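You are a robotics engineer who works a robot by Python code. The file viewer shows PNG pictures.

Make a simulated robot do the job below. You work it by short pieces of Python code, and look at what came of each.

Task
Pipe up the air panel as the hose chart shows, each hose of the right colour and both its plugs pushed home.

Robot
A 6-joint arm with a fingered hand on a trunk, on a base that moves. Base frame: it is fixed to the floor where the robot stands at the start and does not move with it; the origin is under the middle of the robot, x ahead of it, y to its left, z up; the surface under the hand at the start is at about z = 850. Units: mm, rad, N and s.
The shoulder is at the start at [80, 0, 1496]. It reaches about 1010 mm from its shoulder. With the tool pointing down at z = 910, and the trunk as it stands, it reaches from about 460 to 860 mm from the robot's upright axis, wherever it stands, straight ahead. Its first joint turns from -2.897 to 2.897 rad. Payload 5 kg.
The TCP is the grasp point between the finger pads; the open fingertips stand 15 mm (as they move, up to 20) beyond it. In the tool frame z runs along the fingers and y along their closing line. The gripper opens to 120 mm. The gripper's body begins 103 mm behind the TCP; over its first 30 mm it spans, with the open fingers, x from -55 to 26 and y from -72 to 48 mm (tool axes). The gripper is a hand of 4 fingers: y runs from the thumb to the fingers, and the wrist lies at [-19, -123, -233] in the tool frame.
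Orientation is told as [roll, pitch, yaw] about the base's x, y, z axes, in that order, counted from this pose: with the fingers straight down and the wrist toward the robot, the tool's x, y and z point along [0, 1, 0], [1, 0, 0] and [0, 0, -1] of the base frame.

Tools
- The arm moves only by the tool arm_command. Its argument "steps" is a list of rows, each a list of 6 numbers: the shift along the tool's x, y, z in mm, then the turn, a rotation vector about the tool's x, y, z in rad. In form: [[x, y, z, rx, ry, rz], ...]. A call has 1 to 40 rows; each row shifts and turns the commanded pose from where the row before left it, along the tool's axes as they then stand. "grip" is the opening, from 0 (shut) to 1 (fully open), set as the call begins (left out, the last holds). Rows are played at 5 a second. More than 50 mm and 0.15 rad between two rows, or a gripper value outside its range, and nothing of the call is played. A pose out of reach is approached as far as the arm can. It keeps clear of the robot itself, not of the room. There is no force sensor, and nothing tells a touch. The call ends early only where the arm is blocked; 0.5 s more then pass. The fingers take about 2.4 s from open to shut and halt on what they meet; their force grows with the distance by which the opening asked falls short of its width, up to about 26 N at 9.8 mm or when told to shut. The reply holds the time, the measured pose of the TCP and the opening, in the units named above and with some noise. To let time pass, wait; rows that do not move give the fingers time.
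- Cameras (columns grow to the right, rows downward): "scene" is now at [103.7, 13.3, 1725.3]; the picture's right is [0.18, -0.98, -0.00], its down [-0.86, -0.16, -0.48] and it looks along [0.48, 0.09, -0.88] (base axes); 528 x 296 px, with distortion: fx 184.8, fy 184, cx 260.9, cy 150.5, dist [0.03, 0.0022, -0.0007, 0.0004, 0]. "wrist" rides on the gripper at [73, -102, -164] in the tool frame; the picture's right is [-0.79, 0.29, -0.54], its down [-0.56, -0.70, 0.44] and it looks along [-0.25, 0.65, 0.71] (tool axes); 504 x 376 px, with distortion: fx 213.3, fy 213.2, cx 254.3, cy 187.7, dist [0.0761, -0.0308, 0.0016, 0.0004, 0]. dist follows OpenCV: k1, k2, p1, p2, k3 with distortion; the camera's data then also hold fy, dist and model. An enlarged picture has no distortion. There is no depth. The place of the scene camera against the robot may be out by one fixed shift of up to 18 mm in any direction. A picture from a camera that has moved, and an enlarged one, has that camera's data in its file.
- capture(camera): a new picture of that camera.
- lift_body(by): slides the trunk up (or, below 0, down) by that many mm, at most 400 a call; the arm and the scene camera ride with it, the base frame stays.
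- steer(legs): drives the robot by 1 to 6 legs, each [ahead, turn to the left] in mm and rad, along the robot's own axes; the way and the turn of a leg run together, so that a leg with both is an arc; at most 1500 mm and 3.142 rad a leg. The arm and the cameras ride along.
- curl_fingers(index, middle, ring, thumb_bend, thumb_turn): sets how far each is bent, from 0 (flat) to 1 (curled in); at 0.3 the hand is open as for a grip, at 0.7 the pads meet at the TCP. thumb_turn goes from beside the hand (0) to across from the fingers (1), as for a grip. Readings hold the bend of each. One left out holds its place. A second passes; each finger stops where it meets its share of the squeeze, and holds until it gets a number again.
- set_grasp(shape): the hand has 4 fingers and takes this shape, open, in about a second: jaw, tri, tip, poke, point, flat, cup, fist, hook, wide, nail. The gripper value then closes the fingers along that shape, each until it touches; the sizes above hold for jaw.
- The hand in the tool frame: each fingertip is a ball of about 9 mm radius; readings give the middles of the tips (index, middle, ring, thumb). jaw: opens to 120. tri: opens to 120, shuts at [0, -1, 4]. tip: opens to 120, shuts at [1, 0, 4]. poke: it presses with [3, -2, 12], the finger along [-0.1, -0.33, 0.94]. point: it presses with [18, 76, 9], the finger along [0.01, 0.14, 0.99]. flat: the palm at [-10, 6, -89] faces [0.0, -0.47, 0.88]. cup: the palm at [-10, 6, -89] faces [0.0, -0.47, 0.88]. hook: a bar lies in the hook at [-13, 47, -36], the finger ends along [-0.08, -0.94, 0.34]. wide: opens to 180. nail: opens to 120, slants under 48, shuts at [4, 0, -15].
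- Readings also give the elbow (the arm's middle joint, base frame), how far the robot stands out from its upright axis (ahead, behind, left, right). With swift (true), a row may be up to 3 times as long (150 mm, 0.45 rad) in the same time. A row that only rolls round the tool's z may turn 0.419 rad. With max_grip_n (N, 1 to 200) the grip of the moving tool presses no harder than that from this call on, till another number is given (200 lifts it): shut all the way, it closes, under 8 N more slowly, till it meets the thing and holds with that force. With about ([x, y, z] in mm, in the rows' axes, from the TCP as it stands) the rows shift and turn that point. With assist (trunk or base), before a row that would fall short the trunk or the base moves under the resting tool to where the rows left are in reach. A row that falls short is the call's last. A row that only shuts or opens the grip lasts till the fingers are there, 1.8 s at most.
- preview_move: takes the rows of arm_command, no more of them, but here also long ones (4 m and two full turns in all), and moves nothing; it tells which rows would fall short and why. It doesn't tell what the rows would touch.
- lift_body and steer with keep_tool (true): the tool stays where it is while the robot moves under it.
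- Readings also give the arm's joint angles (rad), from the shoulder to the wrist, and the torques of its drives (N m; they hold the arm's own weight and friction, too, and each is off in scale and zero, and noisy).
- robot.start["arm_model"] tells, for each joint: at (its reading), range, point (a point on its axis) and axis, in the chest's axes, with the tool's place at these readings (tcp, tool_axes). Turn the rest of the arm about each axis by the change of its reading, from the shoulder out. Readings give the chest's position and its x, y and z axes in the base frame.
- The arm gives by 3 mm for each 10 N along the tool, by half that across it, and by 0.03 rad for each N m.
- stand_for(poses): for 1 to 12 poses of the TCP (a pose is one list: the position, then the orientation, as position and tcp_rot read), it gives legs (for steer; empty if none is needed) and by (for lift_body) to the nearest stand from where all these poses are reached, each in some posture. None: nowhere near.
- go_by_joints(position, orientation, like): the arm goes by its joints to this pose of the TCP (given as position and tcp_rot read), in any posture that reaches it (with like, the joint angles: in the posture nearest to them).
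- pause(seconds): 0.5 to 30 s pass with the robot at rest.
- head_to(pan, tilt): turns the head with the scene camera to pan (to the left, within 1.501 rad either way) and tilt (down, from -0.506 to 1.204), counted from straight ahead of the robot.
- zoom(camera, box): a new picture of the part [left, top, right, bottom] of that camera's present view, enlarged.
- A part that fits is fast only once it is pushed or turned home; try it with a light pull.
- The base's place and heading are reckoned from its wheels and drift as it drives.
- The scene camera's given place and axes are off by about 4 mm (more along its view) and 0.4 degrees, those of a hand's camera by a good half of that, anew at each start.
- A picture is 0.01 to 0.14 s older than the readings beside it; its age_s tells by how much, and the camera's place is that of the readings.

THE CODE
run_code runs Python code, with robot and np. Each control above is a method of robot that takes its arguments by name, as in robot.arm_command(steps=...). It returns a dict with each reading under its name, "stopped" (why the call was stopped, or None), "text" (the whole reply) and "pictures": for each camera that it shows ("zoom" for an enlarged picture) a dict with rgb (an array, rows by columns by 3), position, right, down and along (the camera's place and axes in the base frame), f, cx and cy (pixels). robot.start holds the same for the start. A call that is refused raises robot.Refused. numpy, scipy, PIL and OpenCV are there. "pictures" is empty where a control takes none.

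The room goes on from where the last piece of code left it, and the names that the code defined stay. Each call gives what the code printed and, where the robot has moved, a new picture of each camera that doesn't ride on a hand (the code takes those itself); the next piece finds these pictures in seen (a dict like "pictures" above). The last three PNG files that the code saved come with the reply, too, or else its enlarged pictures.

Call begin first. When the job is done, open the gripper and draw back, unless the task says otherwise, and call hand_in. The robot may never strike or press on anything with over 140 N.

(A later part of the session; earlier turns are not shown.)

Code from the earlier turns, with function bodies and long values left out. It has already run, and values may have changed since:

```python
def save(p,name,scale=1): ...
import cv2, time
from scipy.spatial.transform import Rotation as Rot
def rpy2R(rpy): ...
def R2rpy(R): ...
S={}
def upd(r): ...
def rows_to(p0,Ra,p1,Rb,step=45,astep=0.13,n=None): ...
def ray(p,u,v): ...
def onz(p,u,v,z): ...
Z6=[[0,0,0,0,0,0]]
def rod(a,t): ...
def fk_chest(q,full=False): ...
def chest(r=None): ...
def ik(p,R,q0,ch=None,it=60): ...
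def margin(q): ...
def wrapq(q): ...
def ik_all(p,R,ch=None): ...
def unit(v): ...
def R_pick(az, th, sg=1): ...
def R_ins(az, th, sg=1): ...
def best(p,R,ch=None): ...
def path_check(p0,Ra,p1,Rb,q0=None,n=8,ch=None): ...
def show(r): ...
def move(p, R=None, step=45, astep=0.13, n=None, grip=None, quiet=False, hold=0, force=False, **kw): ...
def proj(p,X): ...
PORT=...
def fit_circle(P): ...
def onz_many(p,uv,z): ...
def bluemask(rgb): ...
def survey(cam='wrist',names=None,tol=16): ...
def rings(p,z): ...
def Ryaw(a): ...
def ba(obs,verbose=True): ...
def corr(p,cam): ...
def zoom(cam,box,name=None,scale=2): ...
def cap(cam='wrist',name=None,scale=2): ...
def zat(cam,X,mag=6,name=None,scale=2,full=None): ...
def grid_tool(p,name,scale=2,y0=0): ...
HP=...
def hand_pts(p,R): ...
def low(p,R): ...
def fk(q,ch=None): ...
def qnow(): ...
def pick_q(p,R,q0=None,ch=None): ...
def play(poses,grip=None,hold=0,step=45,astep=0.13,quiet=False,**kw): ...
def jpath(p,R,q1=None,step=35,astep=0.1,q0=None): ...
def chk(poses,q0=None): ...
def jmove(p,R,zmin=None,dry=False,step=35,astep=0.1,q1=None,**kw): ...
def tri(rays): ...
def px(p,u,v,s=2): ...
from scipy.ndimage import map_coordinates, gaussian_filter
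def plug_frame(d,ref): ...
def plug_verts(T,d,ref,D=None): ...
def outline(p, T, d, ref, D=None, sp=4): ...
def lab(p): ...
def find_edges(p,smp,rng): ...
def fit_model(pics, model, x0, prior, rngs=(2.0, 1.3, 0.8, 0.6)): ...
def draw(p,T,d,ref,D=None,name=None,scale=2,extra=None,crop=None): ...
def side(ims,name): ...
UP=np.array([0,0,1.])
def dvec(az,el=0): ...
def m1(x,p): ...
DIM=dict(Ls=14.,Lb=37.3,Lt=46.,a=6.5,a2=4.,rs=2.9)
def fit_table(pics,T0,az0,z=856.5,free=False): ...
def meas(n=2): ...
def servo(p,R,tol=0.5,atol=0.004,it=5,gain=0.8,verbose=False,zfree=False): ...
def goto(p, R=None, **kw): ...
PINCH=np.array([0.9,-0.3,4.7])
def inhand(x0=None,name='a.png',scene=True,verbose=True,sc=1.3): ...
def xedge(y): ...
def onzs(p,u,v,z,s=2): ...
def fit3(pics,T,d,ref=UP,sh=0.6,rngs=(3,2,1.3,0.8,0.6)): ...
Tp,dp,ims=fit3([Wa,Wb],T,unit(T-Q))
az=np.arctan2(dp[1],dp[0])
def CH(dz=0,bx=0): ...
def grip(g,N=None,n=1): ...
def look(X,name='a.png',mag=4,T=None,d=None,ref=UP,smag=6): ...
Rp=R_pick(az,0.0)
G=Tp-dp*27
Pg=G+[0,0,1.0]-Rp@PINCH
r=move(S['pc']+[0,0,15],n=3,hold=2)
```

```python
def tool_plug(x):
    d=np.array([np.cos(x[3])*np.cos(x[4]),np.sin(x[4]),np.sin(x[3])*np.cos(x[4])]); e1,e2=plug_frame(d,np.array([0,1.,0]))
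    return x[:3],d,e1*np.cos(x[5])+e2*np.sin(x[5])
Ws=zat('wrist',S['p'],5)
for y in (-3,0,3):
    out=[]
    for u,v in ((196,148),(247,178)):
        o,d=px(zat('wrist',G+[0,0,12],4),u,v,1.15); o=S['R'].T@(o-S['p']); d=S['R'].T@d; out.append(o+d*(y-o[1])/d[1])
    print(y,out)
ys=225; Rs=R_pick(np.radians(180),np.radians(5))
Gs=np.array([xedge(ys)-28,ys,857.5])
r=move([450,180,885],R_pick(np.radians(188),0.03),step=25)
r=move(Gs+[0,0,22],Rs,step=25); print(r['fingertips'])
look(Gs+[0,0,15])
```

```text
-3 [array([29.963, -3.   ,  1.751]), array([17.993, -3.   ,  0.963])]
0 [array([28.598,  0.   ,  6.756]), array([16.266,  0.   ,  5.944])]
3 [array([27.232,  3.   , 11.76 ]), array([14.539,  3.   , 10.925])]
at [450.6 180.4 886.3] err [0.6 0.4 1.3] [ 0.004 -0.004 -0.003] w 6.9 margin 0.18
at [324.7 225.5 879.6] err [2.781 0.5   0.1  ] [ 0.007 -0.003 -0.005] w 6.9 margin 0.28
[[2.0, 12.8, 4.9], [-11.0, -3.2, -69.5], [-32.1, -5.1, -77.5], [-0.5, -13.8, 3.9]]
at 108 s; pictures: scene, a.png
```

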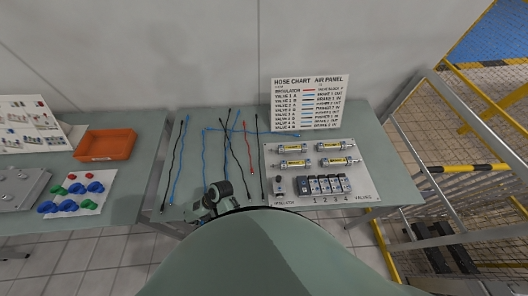

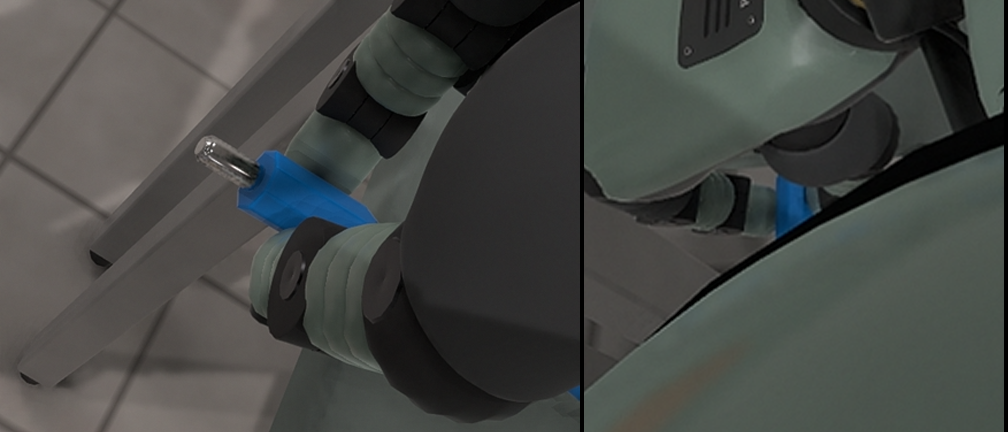

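```python
r=goto([Gs[0],ys,859.5],Rs,step=8,hold=1)
Tp=S['p']+S['R']@np.array([28.5,0,6.5]); dp=S['R']@unit([1,0,0.05])
grip(0.3,200,1)
r=goto(S['p']+[15,0,25],Rs,step=15)
Wa=zat('wrist',Tp-dp*20,5)
Rp=R_pick(np.radians(180),np.radians(40))
r=move([Gs[0]+45,ys,890],Rp)
Wb=zat('wrist',Tp-dp*20,5)
side([draw(p,Tp,dp,UP,scale=1) for p in (Wa,Wb)],'a.png')
```

```text
at [323.1 224.9 860.3] err [3.961 0.4   0.9  ] [ 0.006 -0.001 -0.002] w 6.9 margin 0.44
grip 0.3 w 34.5 [0.9, 26.8, 5.5] [-0.5, -28.4, 3.6]
at [337.4 224.2 884.7] err [ 3.261 -0.3    0.3  ] [ 0.007 -0.001 -0.009] w 34.5 margin 0.41
at [371.6 224.6 891.8] err [ 4.681 -0.4    1.8  ] [ 0.008  0.003 -0.004] w 34.5 margin 0.08
at 114 s; pictures: scene, a.png
```

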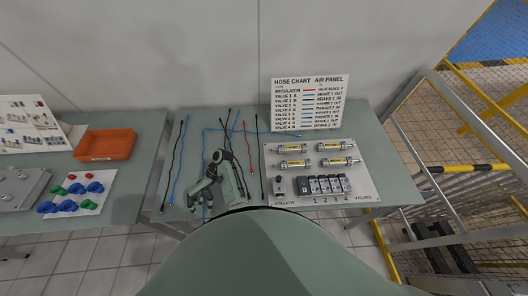

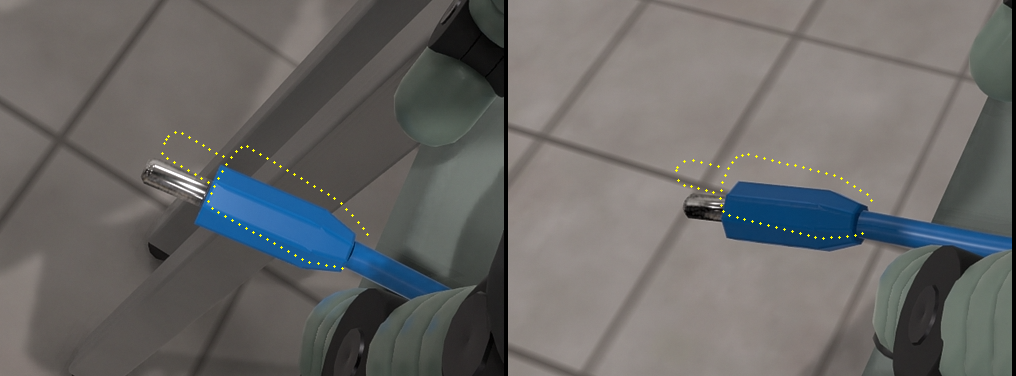

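```python
T,e=tri([px(Wa,146,172,1),px(Wb,179,206,1)]); Q,e2=tri([px(Wa,349,255,1),px(Wb,354,224,1)]); print(T,e,Q,e2,np.linalg.norm(T-Q))
Tp,dp,ims=fit3([Wa,Wb],T,unit(T-Q)); side(ims,'a.png')
az=np.arctan2(dp[1],dp[0]); el=np.arcsin(dp[2])
for t in (30,35,38,40):
    Rp=R_pick(az,np.radians(t)); G=Tp-dp*27; Pg=G-Rp@PINCH; H=hand_pts(Pg,Rp)
    print(t,'theta',t-np.degrees(el),best(Pg,Rp),Pg,[(round(h[0]-xedge(h[1])),round(h[2]-rr)) for h,rr in zip(H[:5],HP[:5,3])])
```

```text
[294.412 221.509 846.418] [0.12, 0.12] [339.541 223.85  852.75 ] [0.15, 0.15] 45.63083076397651
T [293.693 222.52  845.243] az,el,roll [-177.593   -8.421   19.945] shifts [ 0.06   0.24   0.191 -0.062 -0.236 -0.195]
30 theta 38.4208357029474 0.1944673432302615 [323.493 224.073 852.818] [(-31, 840), (-26, 840), (27, 858), (0, 866), (52, 885)]
35 theta 43.4208357029474 0.16005904473687416 [323.796 224.086 852.531] [(-31, 840), (-26, 840), (28, 853), (2, 863), (56, 877)]
38 theta 46.4208357029474 0.14218507031531225 [323.966 224.093 852.347] [(-31, 840), (-26, 840), (29, 850), (3, 861), (58, 873)]
40 theta 48.4208357029474 0.1314096796865165 [324.073 224.097 852.219] [(-31, 840), (-26, 840), (29, 847), (4, 859), (59, 869)]
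at 114 s; pictures: a.png
```

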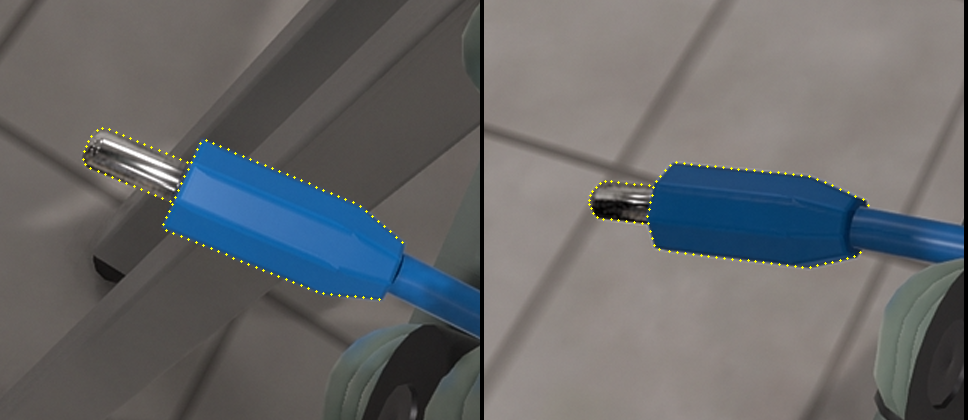

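```python
Rp=R_pick(az,np.radians(33)); G=Tp-dp*27; Pg=G-Rp@np.array([1.2,-0.5,4.2])
goto(Pg+[0,0,16],Rp,step=20,hold=1); servo(Pg+[0,0,16],Rp,tol=1.0,atol=.01,it=2)
goto(Pg,Rp,step=8,hold=2); print(S['p']-Pg, S['r']['fingertips'])
grip(0,200,3); print(S['p']-Pg); look(G,T=Tp,d=dp)
```

```text
at [323.9 224.8 867.6] err [4.932 0.12  1.334] [ 0.    -0.005 -0.006] w 34.5 margin 0.08
servo left [-0.151 -0.72   0.366] [-0.004 -0.001 -0.001] its 1
at [322.  225.7 851.3] err [3.384 2.157 0.295] [ 0.008 -0.001 -0.004] w 34.5 margin 0.14
[-1.649  1.42  -0.766] [[0.9, 26.8, 5.5], [-11.7, -3.8, -55.4], [-32.3, -8.1, -65.3], [-0.5, -28.4, 3.6]]
grip 0 w 3.9 [3.3, 7.8, 4.9] [0.3, -16.7, 3.1]
[-1.549  1.42  -0.766]
at 121 s; pictures: scene, a.png
```

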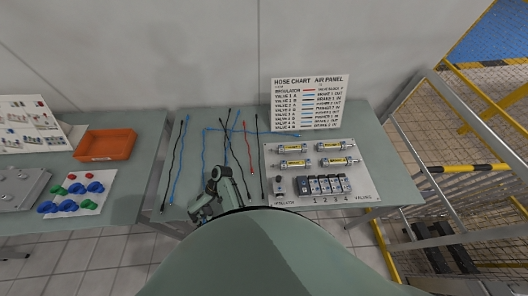

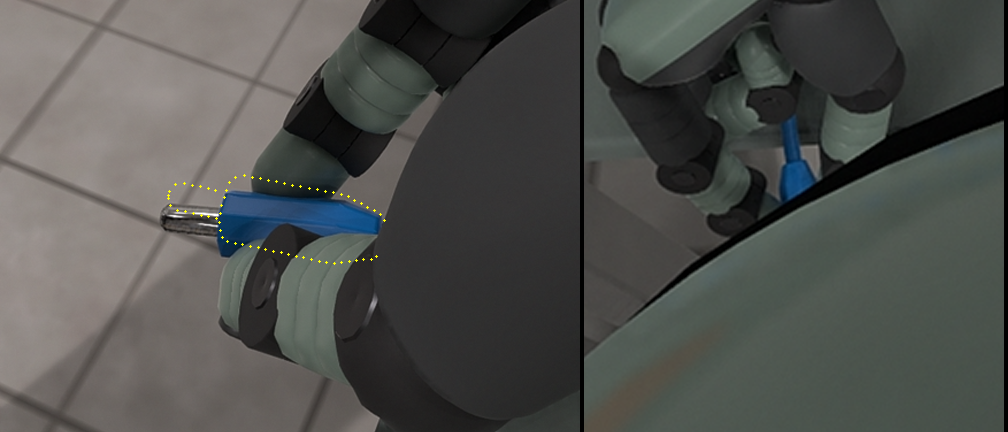

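```python
def handpic(mag=6,full=None): return zat('wrist',S['p']+S['R']@np.array([12,-3,12]),mag,full=full)
r=move(S['pc']+[0,0,25],step=10,hold=1)
r=move([370,225,910],R_pick(np.radians(180),np.radians(25)),step=25); ims=[handpic()['rgb']]; print(r['fingertips'])
sc=zat('scene',S['p'],6)
r=move([450,220,960],R_pick(np.radians(170),np.radians(0)),step=25,astep=0.08); ims.append(handpic()['rgb']); print(r['fingertips'])
side(ims,'a.png'); zat('scene',[620,220,900],2.5,'b.png');
```

```text
at [322.8 225.1 876.6] err [4.184 1.557 0.595] [ 0.008 -0.003 -0.005] w 4.0 margin 0.12
at [374.1 224.7 909.6] err [ 4.1 -0.3 -0.4] [ 0.002  0.001 -0.006] w 3.9 margin 0.12
[[3.3, 7.8, 4.9], [-10.6, -2.6, -68.7], [-33.4, -5.1, -78.6], [1.7, -17.3, 3.2]]
at [452.9 220.6 963.6] err [2.9 0.6 3.6] [ 0.003  0.    -0.006] w 3.9 margin 0.15
[[3.3, 7.8, 4.9], [-10.6, -2.6, -68.7], [-33.4, -5.1, -78.6], [1.7, -17.3, 3.2]]
at 125 s; pictures: scene, a.png, b.png
```

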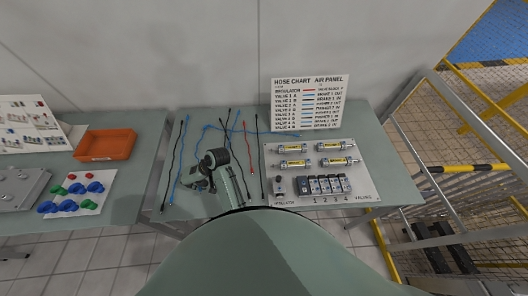

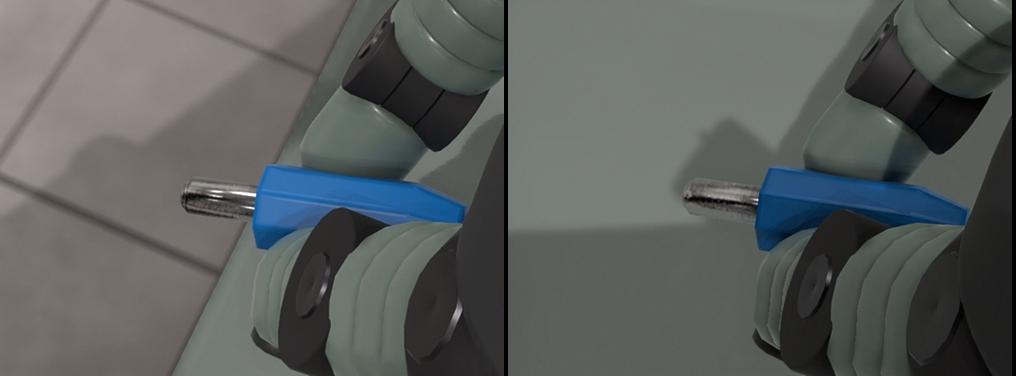

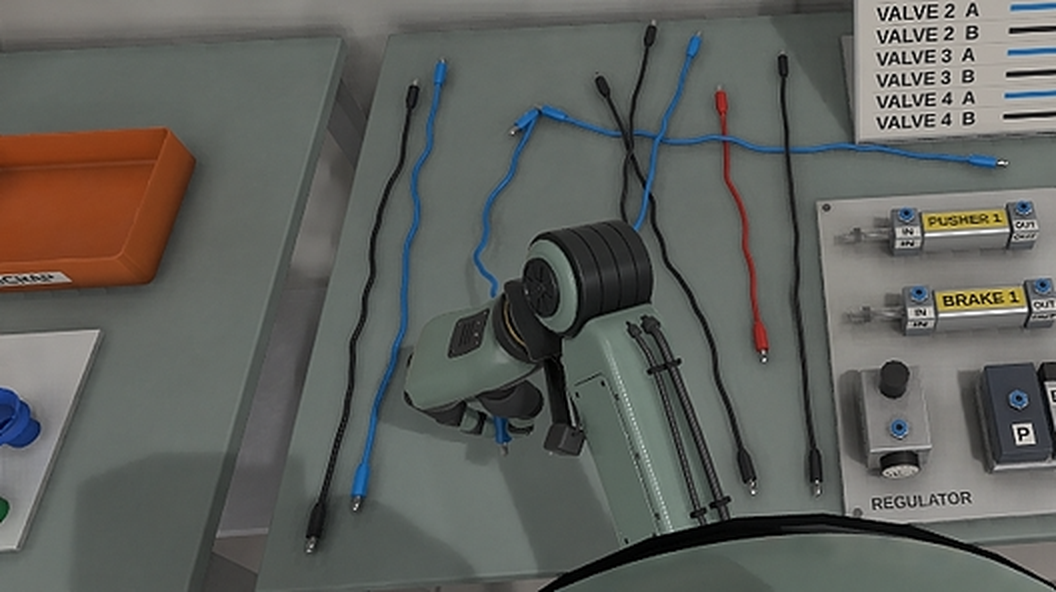

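```python
zat('scene',[830,230,860],6,'a.png'); a=zat('scene',S['p'],6); b=draw(sc,None,None,None,scale=3,crop=(np.array([360,225,900.]),500,500)); c=draw(a,None,None,None,scale=3,crop=(S['p'],500,500)); side([b,c],'b.png')
```

```text
at 125 s; pictures: a.png, b.png
```

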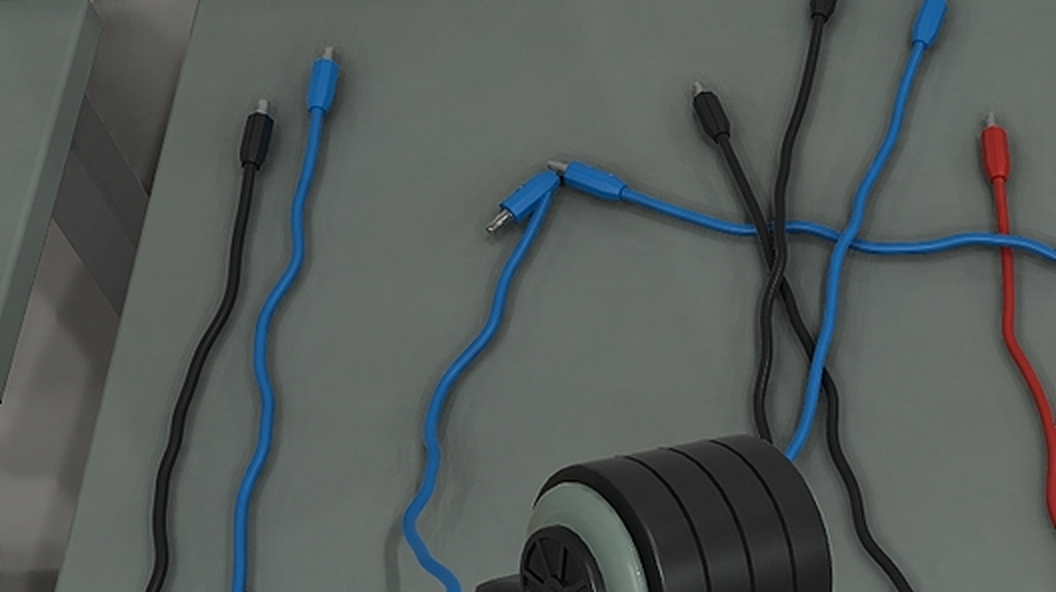

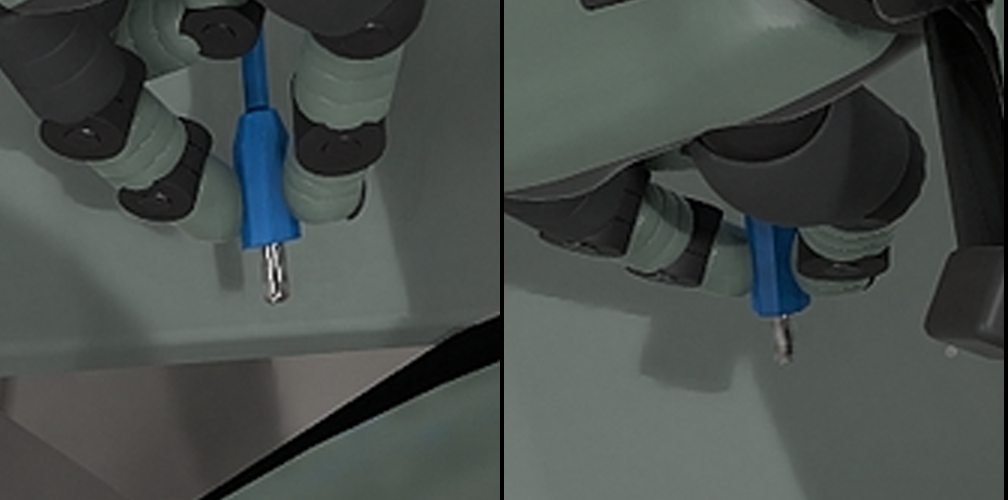

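```python
def finger_caps():
    ft=np.array(S['r']['fingertips']); i,t=ft[0],ft[3]
    L=[(t,t+[0,-13,-24],10.5),(t+[0,-13,-24],t+[0,-30,-60],13.5),(t+[0,-30,-60],np.array([8,-52,-110.]),21),
       (i,i+[2,18,-15],9.5),(i+[2,18,-15],i+[6,32,-40],11),(i+[6,32,-40],np.array([14,35,-80.]),12),
       (ft[1],np.array([-14,12,-34.]),10),(np.array([-14,12,-34.]),np.array([-14,35,-38.]),11),(ft[2],np.array([-38,12,-42.]),10),(np.array([-10,-10,-100.]),np.array([-19,-123,-233.]),45)]
    return [(S['p']+S['R']@np.array(a),S['p']+S['R']@np.array(b),r) for a,b,r in L]
def occluded(o,X,caps):
    ts=np.linspace(0,1,9); occ=np.zeros(len(X),bool); D=X-o; Ln=np.linalg.norm(D,axis=1); D=D/Ln[:,None]
    for A,B,r in caps:
        for t in ts:
            C=A+(B-A)*t-o; s=np.minimum(D@C,Ln); occ|=np.linalg.norm(C-D*s[:,None],axis=1)<r
    return occ
_outline0=outline
def outline(p,T,d,ref,D=None,sp=4):
    smp,U,Hs=_outline0(p,T,d,ref,D,sp)
    if 'caps' in p and smp:
        V=plug_verts(T,d,ref,D); X=np.array([V[k][a]*(1-t)+V[k][b]*t for k,a,b,t,_,_ in smp])
        oc=occluded(np.array(p['position']),X,p['caps']); s2=[s for s,o in zip(smp,oc) if not o]
        smp=s2 if len(s2)>2 else smp[:3]
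    return smp,U,Hs
def snap(cam,mag=6,X=None,full=None):
    X=S['p']+S['R']@np.array([12,-3,12]) if X is None else X
    p=zat(cam,X,mag,full=full); p['caps']=finger_caps(); p['tp']=S['p'].copy(); p['tR']=S['R'].copy(); p['ft']=np.array(S['r']['fingertips']); return p
def fit_hand(pics,x0,sd_ang=(8,6),sd_y=0.8,sd_n=2.5,rngs=(2.5,1.5,1.0,0.6),name='a.png',extra=None):
    ft=pics[0]['ft']; mid=(ft[0]+ft[3])/2; n=len(pics)
    def m(x,p):
        k=[i for i in range(n) if pics[i] is p][0]; T,d,e=tool_plug(x); sh=x[6+2*k]*p['right']+x[7+2*k]*p['down']
        return p['tp']+p['tR']@T+sh,p['tR']@d,p['tR']@e,None
    sds=np.concatenate([[0.3,0.3] if p['cam']=='wrist' else [1.5,1.5] for p in pics])
    def prior(x):
        T,d,e=tool_plug(x); c=T+d*((mid-T)@d)-mid; nn=unit(np.cross(d,[0,1,0]))
        return list(x[6:]/sds)+[c[1]/sd_y,(c@nn)/sd_n,(x[3]-x0[3])/np.radians(sd_ang[0]),(x[4]-x0[4])/np.radians(sd_ang[1]),x[5]/0.25,((x[:3]-x0[:3])@d)/8]
    x=fit_model(pics,m,np.r_[x0[:6],np.zeros(2*n)],prior,rngs)
    T,d,e=tool_plug(x); c=T+d*((mid-T)@d)-mid
    print('tip',T,'theta,yaw,roll',np.degrees(x[3:6]),'s %.1f'%((T-mid)@d),'off',c,'shifts',x[6:])
    if name: side([draw(p,*m(x,p),scale=1.5 if p['cam']=='wrist' else 4,crop=(p['tp']+p['tR']@(T-d*15),500 if p['cam']=='wrist' else 300,340),extra=extra) for p in pics],name)
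    return x[:6]
def guess_hand(p,u=None,v=None,s=1,theta=41,yaw=0,sl=27):
    mid=(p['ft'][0]+p['ft'][3])/2; x=np.r_[0,0,0,np.radians([theta,yaw]),0]; d=tool_plug(x)[1]; T=mid+d*sl
    if u is not None:
        o,dd=px(p,u,v,s); o=p['tR'].T@(o-p['tp']); dd=p['tR'].T@dd; T=o+dd*((T-o)@dd)
    x[:3]=T; return x
Hw=snap('wrist'); Hs_=snap('scene')
XH=fit_hand([Hw,Hs_],guess_hand(Hw,177,196))
XH=fit_hand([Hw],guess_hand(Hw,177,196),name=None)
```

```text
tip [18.354 -5.701 21.8  ] theta,yaw,roll [46.389 -1.631 -0.023] s 23.8 off [-0.558 -0.274  0.521] shifts [0.013 0.039 0.036 0.492]
tip [18.476 -5.777 21.796] theta,yaw,roll [45.836 -2.053  2.029] s 23.9 off [-0.652 -0.171  0.625] shifts [-0.003  0.026]
at 125 s; pictures: a.png
```

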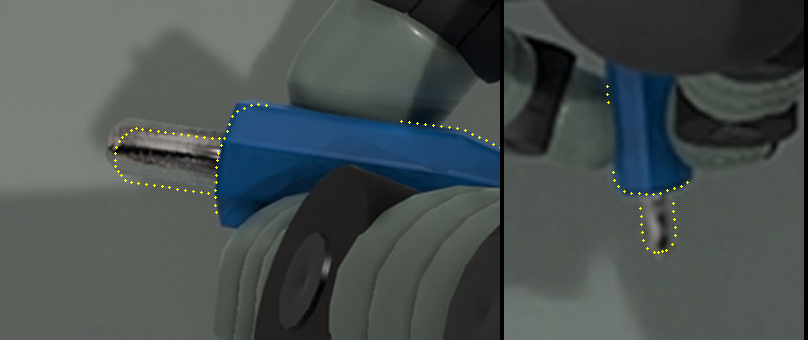

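```python
DIM['rs']=3.15
def R_for(xh,az):
    # tool attitude that makes the held plug point straight down, fingers toward az
    d=tool_plug(xh)[1]; R=R_ins(az,xh[3]); v=R@d; ax=np.cross(v,[0,0,-1.]); s=np.linalg.norm(ax)
    return (Rot.from_rotvec(ax/s*np.arcsin(s)).as_matrix() if s>1e-9 else np.eye(3))@R
r=jmove([520,120,1040],R_for(XH,np.radians(-10)),step=25,astep=0.08); ims=[handpic()['rgb']]; print(r['fingertips'])
a=zat('scene',[620,150,950],2.5)['rgb']
r=jmove([540,-120,1060],R_for(XH,np.radians(-40)),step=25,astep=0.08); ims.append(handpic()['rgb']); print(r['fingertips'])
b=zat('scene',[620,0,950],2.5)['rgb']
side(ims,'a.png'); side([a,b],'b.png')
```

```text
jpath n 10 low 950 tcp box [459. 120. 963.] [ 520.  212. 1040.] hand xmax 527 margin 0.29
at [ 524.2  119.4 1041.3] err [ 4.2 -0.6  1.3] [ 0.001 -0.005 -0.008] w 4.0 q [-0.065, -0.201, 0.0, 2.269, 0.524, -1.215, -1.541]
[[2.7, 9.3, 4.1], [-10.6, -2.6, -68.7], [-33.4, -5.1, -78.6], [1.7, -17.3, 3.2]]
jpath n 10 low 1029 tcp box [ 528. -120. 1042.] [ 547.   96. 1060.] hand xmax 565 margin 0.29
at [ 542.6 -124.1 1059.5] err [ 2.6 -4.1 -0.5] [ 0.004  0.002 -0.005] w 3.7 q [0.449, -0.129, 0.0, 2.265, 0.508, -1.278, -1.496]
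[[2.7, 9.3, 4.1], [-10.6, -2.6, -68.7], [-33.4, -5.1, -78.6], [0.9, -16.0, 2.0]]
at 132 s; pictures: scene, a.png, b.png
```

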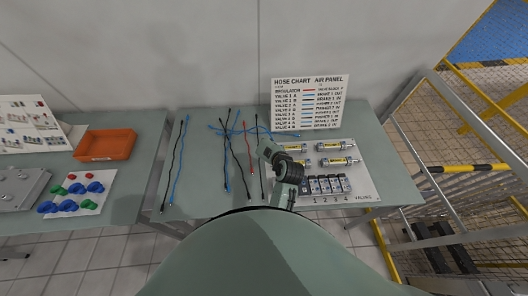

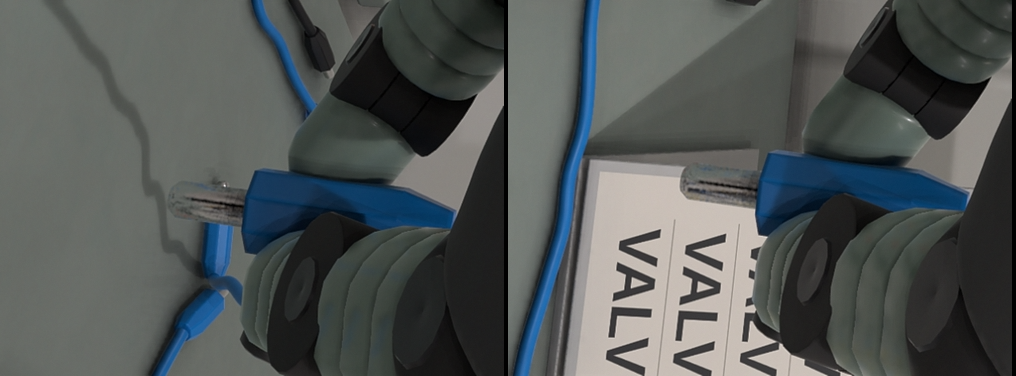

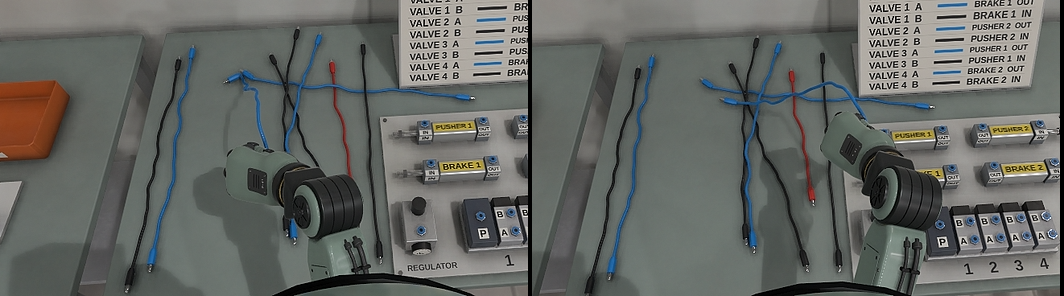

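```python
def pose_for(xh,tip,az):
    R=R_for(xh,az); return np.array(tip)-R@xh[:3],R
tgt='b2out'; AZ=np.radians(-75)
r=jmove(*pose_for(XH,PORT[tgt]+[0,60,110],AZ),step=25,astep=0.08)
r=move(*pose_for(XH,PORT[tgt]+[0,0,30],AZ),step=20,hold=2)
Hw=snap('wrist',4,PORT[tgt]+[0,0,25]); Hs_=snap('scene')
XH=fit_hand([snap('wrist'),Hs_],XH,name='a.png')
draw(Hw,None,None,None,name='b.png',scale=1.5,extra=[PORT[tgt]]); zat('scene',[600,-200,950],2.5,'c.png');
```

```text
jpath n 10 low 1033 tcp box [ 546. -346. 1045.] [ 558. -144. 1056.] hand xmax 589 margin 0.33
at [ 552.7 -347.  1045.6] err [-0.646 -1.221  0.471] [ 0.008  0.001 -0.004] w 4.4 q [0.654, 0.087, 0.0, 1.986, 0.173, -1.105, -1.162]
at [ 555.2 -406.4  966.4] err [ 1.854 -0.621  1.271] [ 0.005  0.003 -0.004] w 3.5 margin 0.61
tip [17.472 -5.785 20.747] theta,yaw,roll [45.818 -5.763  7.582] s 24.8 off [ 1.029  0.404 -0.944] shifts [ 0.009 -0.054  0.     0.   ]
at 141 s; pictures: scene, a.png, b.png, c.png
```

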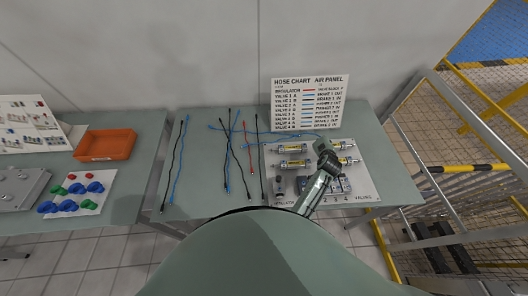

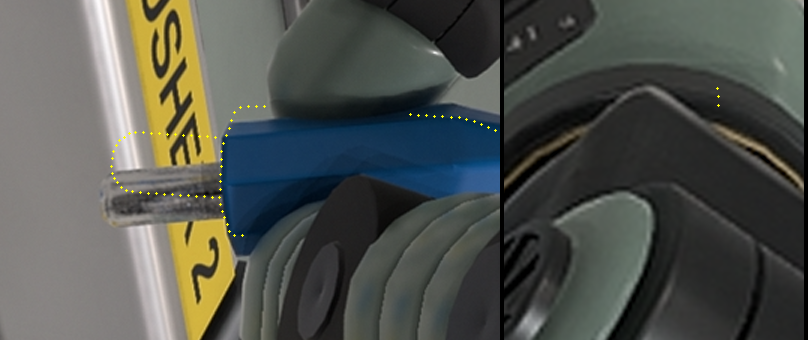

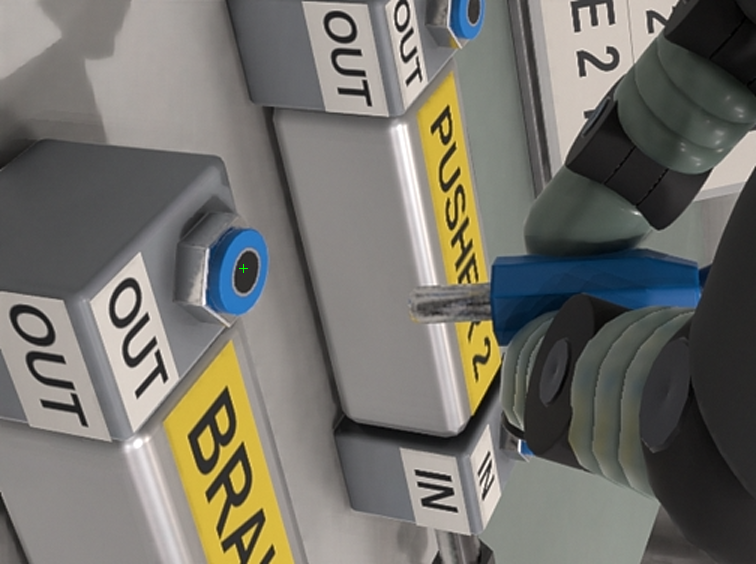

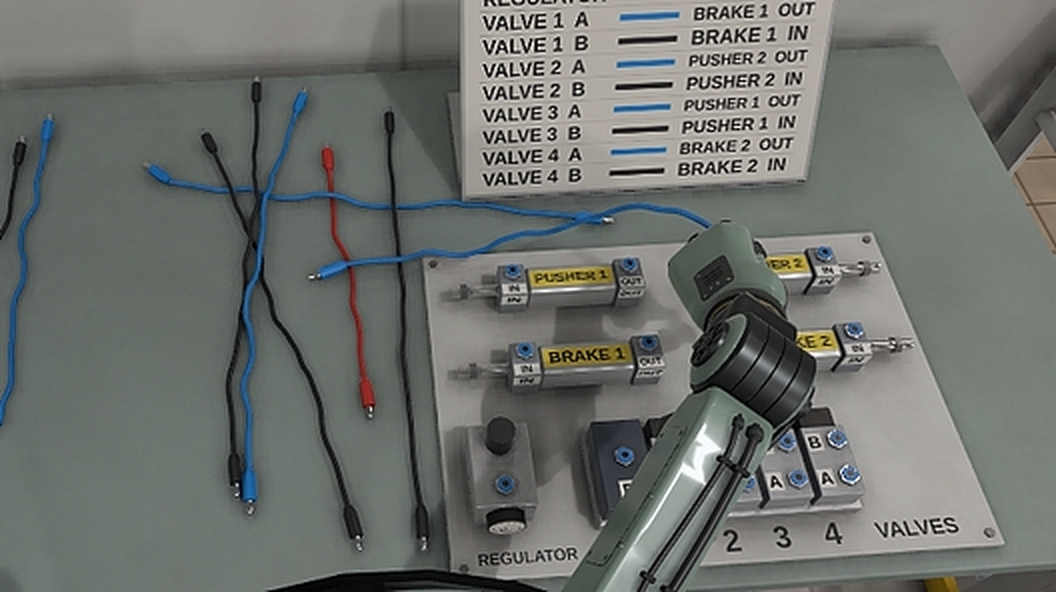

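```python
def colprob(p,col):
    k='cp_'+col
    if k not in p:
        a=p['rgb'].astype(float); r,g,b=a[...,0],a[...,1],a[...,2]; mx=a.max(-1)
        if col=='blue': v=np.clip(((b-r)/(b+12)-0.2)/0.3,0,1)
        elif col=='red': v=np.clip(((r-g)/(r+12)-0.2)/0.3,0,1)
        else: v=np.clip((62-mx)/14,0,1)*np.clip(1-(g-r-3)/5,0,1)
        p[k]=gaussian_filter(v,0.8)
    return p[k]
def score(p,T,d,ref,col,off=3):
    smp,_,_=outline(p,T,d,ref,None,sp=4); b=[s for s in smp if s[0]==0]
    if len(b)<4: return -1
    X=np.array([s[5] for s in b]); N=np.array([s[4] for s in b]); c=colprob(p,col); sc=0
    for o in (off*.5,off,off*2):
        i=X-N*o;u=X+N*o
        sc+=(map_coordinates(c,[i[:,1],i[:,0]],order=1)-map_coordinates(c,[u[:,1],u[:,0]],order=1)).sum()
    return sc/3/(len(b)+10)
from scipy.optimize import minimize
def coarse_hand(p,xh,col):
    mid=(p['ft'][0]+p['ft'][3])/2; T,d,_=tool_plug(xh); s0=(T-mid)@d; c0=T-d*s0
    cam=p['tR'].T@(p['position']-p['tp']); m=unit(np.cross(d,c0-cam))
    def mk(v):
        x=xh.copy(); x[4]+=np.radians(v[0]); dd=tool_plug(x)[1]; x[:3]=c0+m*v[1]+dd*(s0+v[2]); return x
    def f(v):
        T,d,e=tool_plug(mk(v)); return -score(p,p['tp']+p['tR']@T,p['tR']@d,p['tR']@e,col)+0.0002*v[0]**2+0.003*v[1]**2+0.001*v[2]**2
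    g=sorted([(f(v),v) for v in [(a,b,c) for a in (-12,-8,-4,0,4,8,12) for b in (-3,-1.5,0,1.5,3) for c in (-4,-2,0,2,4)]])
    rs=[minimize(f,v,method='Nelder-Mead',options=dict(initial_simplex=np.array(v)+np.vstack([np.zeros(3),np.diag([2,.7,1.])]),xatol=.1,fatol=.002,maxfev=80)) for _,v in g[:3]]
    b=min(rs,key=lambda r:r.fun); print('coarse',b.x,'score %.2f'%-b.fun); return mk(b.x)
t0=time.time()
Hw=snap('wrist'); x1=coarse_hand(Hw,XH,'blue'); XH=fit_hand([Hw],x1,rngs=(1.2,0.8,0.6),name=None); print(time.time()-t0)
def drawh(p,xh,**kw):
    T,d,e=tool_plug(xh); return draw(p,p['tp']+p['tR']@T,p['tR']@d,p['tR']@e,**kw)
drawh(Hw,XH,name='a.png',scale=2);
```

```text
coarse [-6.671 -0.527 -0.954] score 0.49
tip [16.645 -8.206 18.977] theta,yaw,roll [ 47.441 -11.428   0.965] s 23.2 off [ 1.99   0.098 -1.8  ] shifts [-0.006 -0.037]
7.90861177444458
at 143 s; pictures: a.png
```

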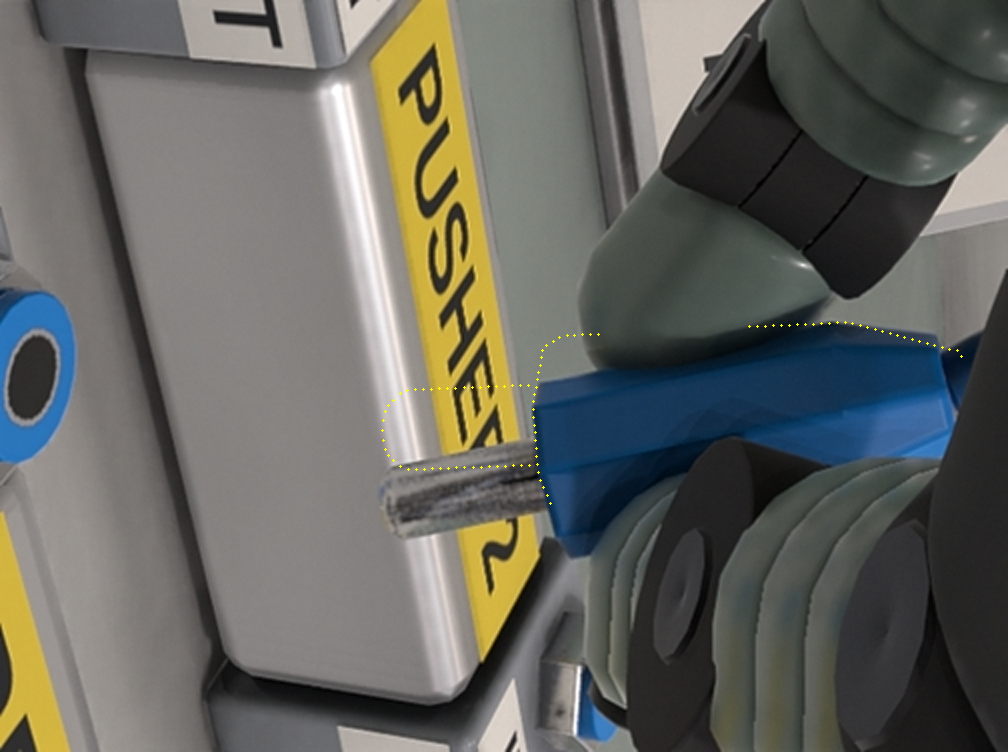

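```python
print(S['r']['fingertips'],S['r']['time'])
r=robot.capture(camera='wrist'); print(r['text'][-200:], r.keys())
Hw2=snap('wrist'); 
r=upd(robot.arm_command(steps=Z6)); print(r['fingertips'],r['gripper_width'],r['time'])
Hw3=snap('wrist')
side([Hw2['rgb'],Hw3['rgb']],'a.png'); cap('wrist','b.png',1.5);
```

```text
[[1.5, 8.6, 5.4], [-10.6, -2.6, -68.7], [-33.4, -5.1, -78.6], [-3.0, -16.0, 2.6]] 138.2
taken dict_keys(['stopped', 'text', 'taken', 'pictures'])
[[3.1, 7.7, 5.3], [-10.6, -2.6, -68.7], [-33.4, -5.1, -78.6], [-7.8, -15.3, 1.8]] 3.3 144.4
at 144 s; pictures: scene, a.png, b.png
```

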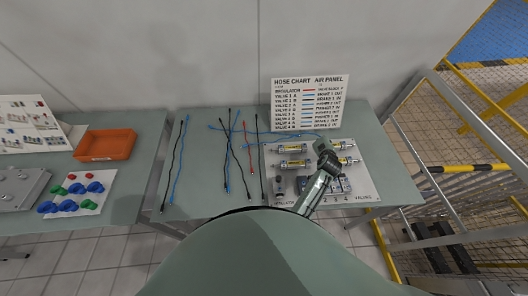

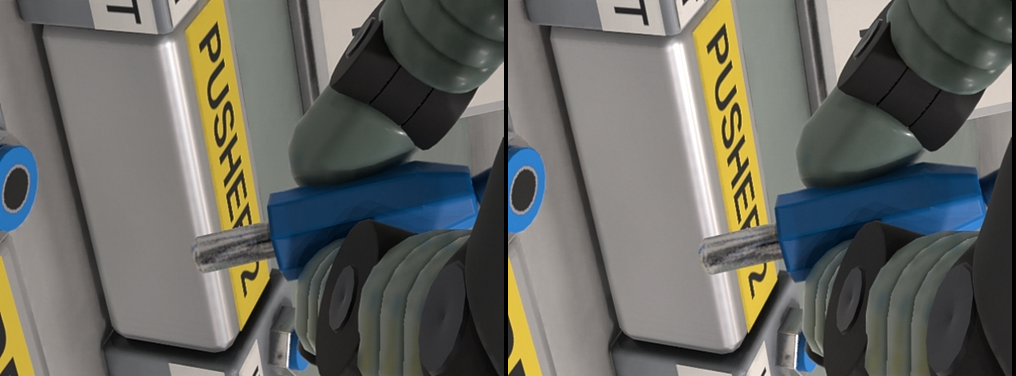

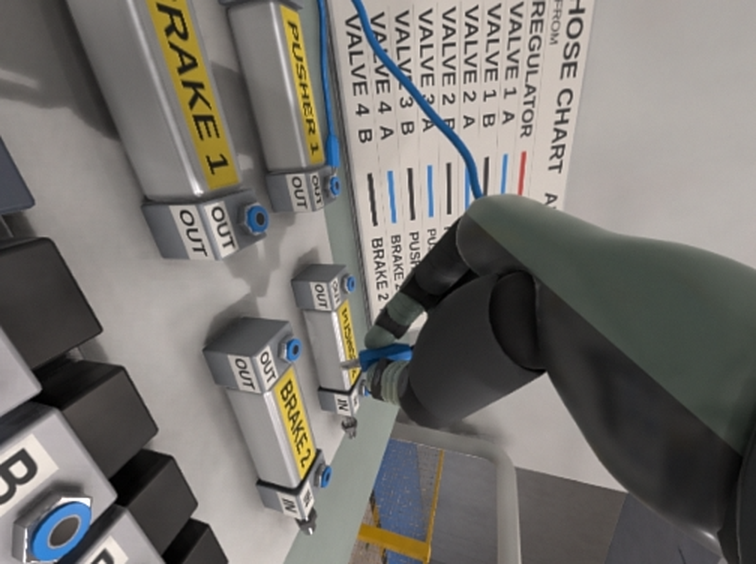

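```python
ims=[]
for i in range(3):
    r=upd(robot.arm_command(steps=Z6*3,grip=0.0,max_grip_n=12)); print(r['fingertips'],r['gripper_width'],r['time'],r['bend'])
    if i!=1: ims.append(handpic()['rgb'])
side(ims,'a.png')
```

```text
[[6.8, 4.7, 5.0], [-10.6, -2.6, -68.7], [-33.4, -5.1, -78.6], [-6.9, -16.5, 2.8]] 0.0 145.5 [0.68, 1.0, 1.0, 0.66, 1.0]
[[5.7, 5.7, 5.8], [-10.6, -2.6, -68.7], [-33.4, -5.1, -78.6], [-6.8, -17.6, 3.4]] 0.0 146.6 [0.68, 1.0, 1.0, 0.68, 1.0]
[[5.7, 5.7, 5.8], [-10.6, -2.6, -68.7], [-33.4, -5.1, -78.6], [-6.8, -17.6, 3.4]] 0.0 147.2 [0.68, 1.0, 1.0, 0.68, 1.0]
at 147 s; pictures: scene, a.png
```

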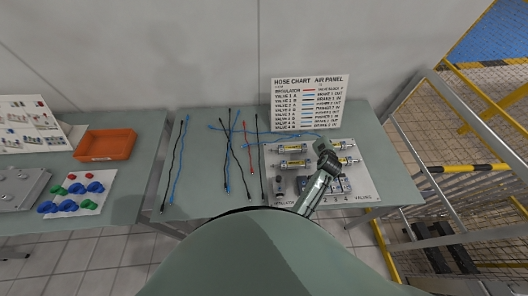

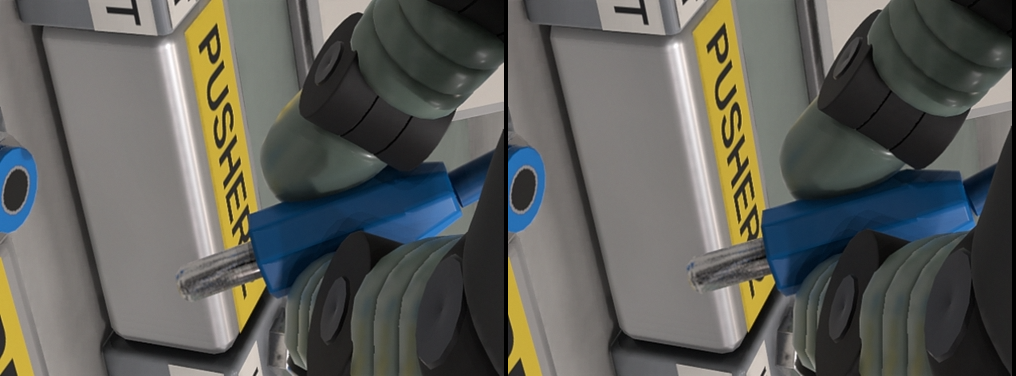

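```python
p0=S['pc'].copy(); Rn=Ryaw(np.radians(15))@S['Rc']
r=move(p0+[0,-30,45],Rn,step=20); 
r=move(p0+[-20,-120,50],step=20); ims=[handpic()['rgb']]; print(r['fingertips'])
r=move(p0+[0,0,15],step=20,hold=3); ims.append(handpic()['rgb']); print(r['fingertips'])
side(ims,'a.png'); zat('scene',[600,-200,950],2.5,'c.png',1.5);
```

```text
at [ 553.4 -436.5 1012.4] err [ 0.054 -0.721  2.271] [-0.004 -0.006 -0.002] w 0.0 margin 0.86
at [ 532.6 -528.3 1017.8] err [-0.746 -2.521  2.671] [ 0.003 -0.008 -0.003] w 0.0 margin 0.83
[[5.7, 5.7, 5.8], [-10.6, -2.6, -68.7], [-33.4, -5.1, -78.6], [-6.8, -17.6, 3.4]]
at [ 553.3 -406.6  979.9] err [-0.046 -0.821 -0.229] [ 0.004 -0.004 -0.006] w 0.0 margin 0.84
[[5.7, 5.7, 5.8], [-10.6, -2.6, -68.7], [-33.4, -5.1, -78.6], [-6.8, -17.6, 3.4]]
at 152 s; pictures: scene, a.png, c.png
```

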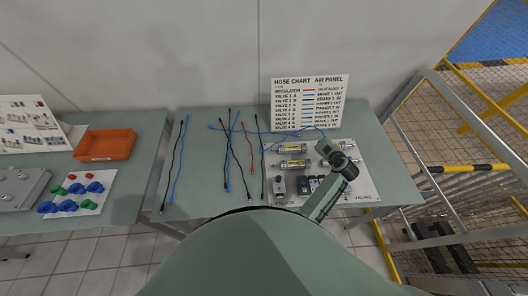

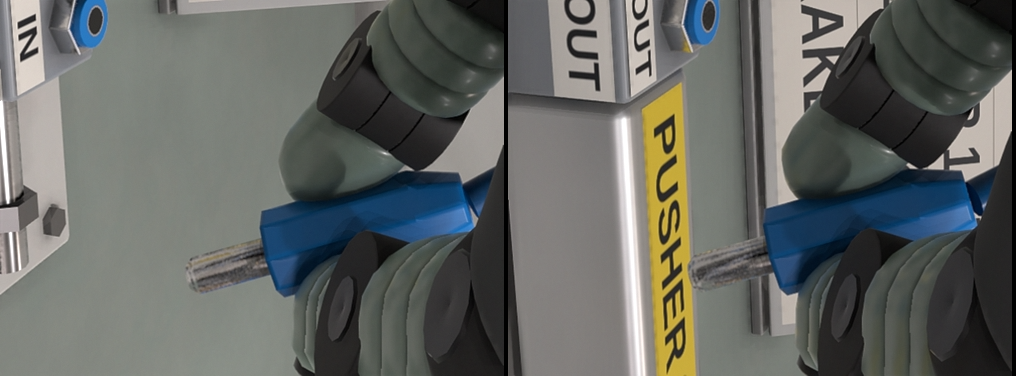

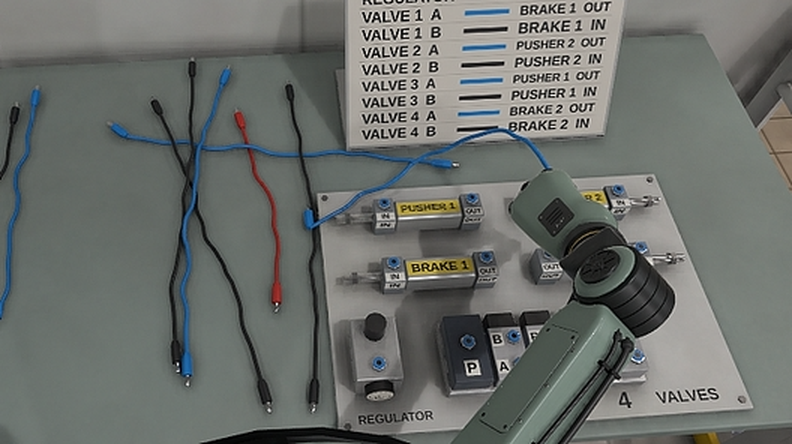

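```python
Hw=snap('wrist')
x0=guess_hand(Hw,183,273,theta=46,yaw=-22,sl=27)
x1=coarse_hand(Hw,x0,'blue'); XH=fit_hand([Hw],x1,sd_ang=(10,10),rngs=(1.2,0.8,0.6),name=None)
drawh(Hw,XH,name='a.png',scale=2);
```

```text
coarse [-5.803 -1.721  0.224] score 0.54
tip [ 13.64  -16.636  22.037] theta,yaw,roll [ 48.956 -26.205  -2.431] s 24.9 off [-0.467  0.3    0.602] shifts [-0.003 -0.017]
at 152 s; pictures: a.png
```

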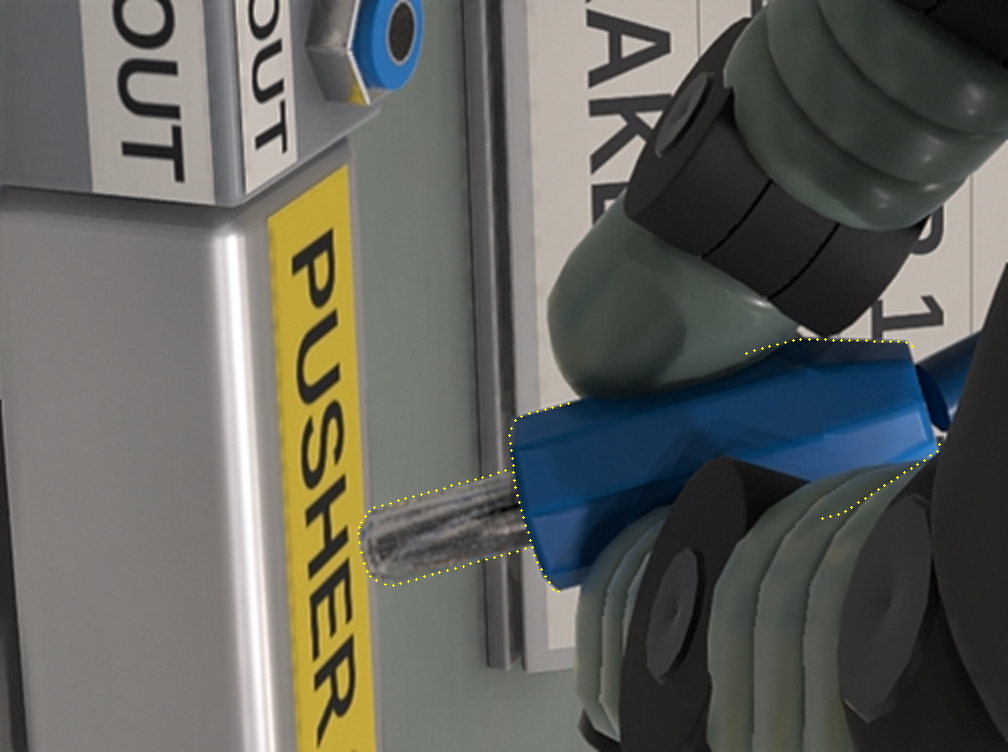

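```python
def port_seen(n,p=None,tol=12):
    p=p or zat('wrist',PORT[n],6); m=bluemask(p['rgb']).astype(np.uint8)
    cs,h=cv2.findContours(m,cv2.RETR_CCOMP,cv2.CHAIN_APPROX_NONE); best_=None
    uv0=proj(p,PORT[n])[0]; mm=p['f']/((PORT[n]-p['position'])@p['along'])
    for i,c in enumerate(cs):
        if h[0][i][3]>=0 and len(c)>30:
            (cx,cy),(a,b),an=cv2.fitEllipse(c); dd=np.hypot(cx-uv0[0],cy-uv0[1])/mm; rr=max(a,b)/2/mm
            if dd<tol/2 and 3.7<rr<4.9 and (best_ is None or dd<best_[0]): best_=(dd,cx,cy,rr)
    if best_ is None: print('port not found'); return PORT[n].copy(),p
    o,d=ray(p,best_[1],best_[2]); X=o+d*((PORT[n]-o)@d); print('port',n,'seen off',X-PORT[n],'r %.2f'%best_[3]); return X,p
def tipnow(xh=None):
    T,d,e=tool_plug(XH if xh is None else xh); return S['p']+S['R']@T,S['R']@d
AZ=np.radians(-75); p,R=pose_for(XH,PORT[tgt]+[0,0,22],AZ)
print(hand_pts(p,R)[10],ik_all(p,R))
r=move(p,R,step=15,astep=0.06,hold=2); print(r['fingertips'])
Hw=snap('wrist',5,PORT[tgt]+[0,0,22]); XH=fit_hand([Hw],XH,sd_ang=(10,10),rngs=(2,1.2,0.8,0.6),name=None)
PX,_=port_seen(tgt); print(tipnow()[0]-PX,tipnow()[1])
drawh(Hw,XH,name='a.png',scale=2,extra=[PX]);
```

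```text
[ 388.849 -279.038  981.652] [array([ 0.909,  0.062,  0.   ,  1.571,  1.031, -0.679, -1.758]), array([ 0.909,  0.062,  0.   ,  1.571, -2.111,  0.679,  1.384])]
at [ 551.  -406.1  957.7] err [-0.681 -2.206 -1.026] [ 0.    -0.006 -0.004] w 0.0 margin 0.90
[[5.7, 5.7, 5.8], [-10.6, -2.6, -68.7], [-33.4, -5.1, -78.6], [-6.8, -17.6, 3.4]]
tip [ 14.421 -16.172  21.373] theta,yaw,roll [ 49.487 -25.876  -1.382] s 24.7 off [ 0.543  0.551 -0.112] shifts [-0.011 -0.05 ]
port b2out seen off [-0.824 -0.553 -0.793] r 4.46
[ 0.446 -0.545 21.948] [ 0.013 -0.007 -1.   ]
at 155 s; pictures: scene, a.png
```

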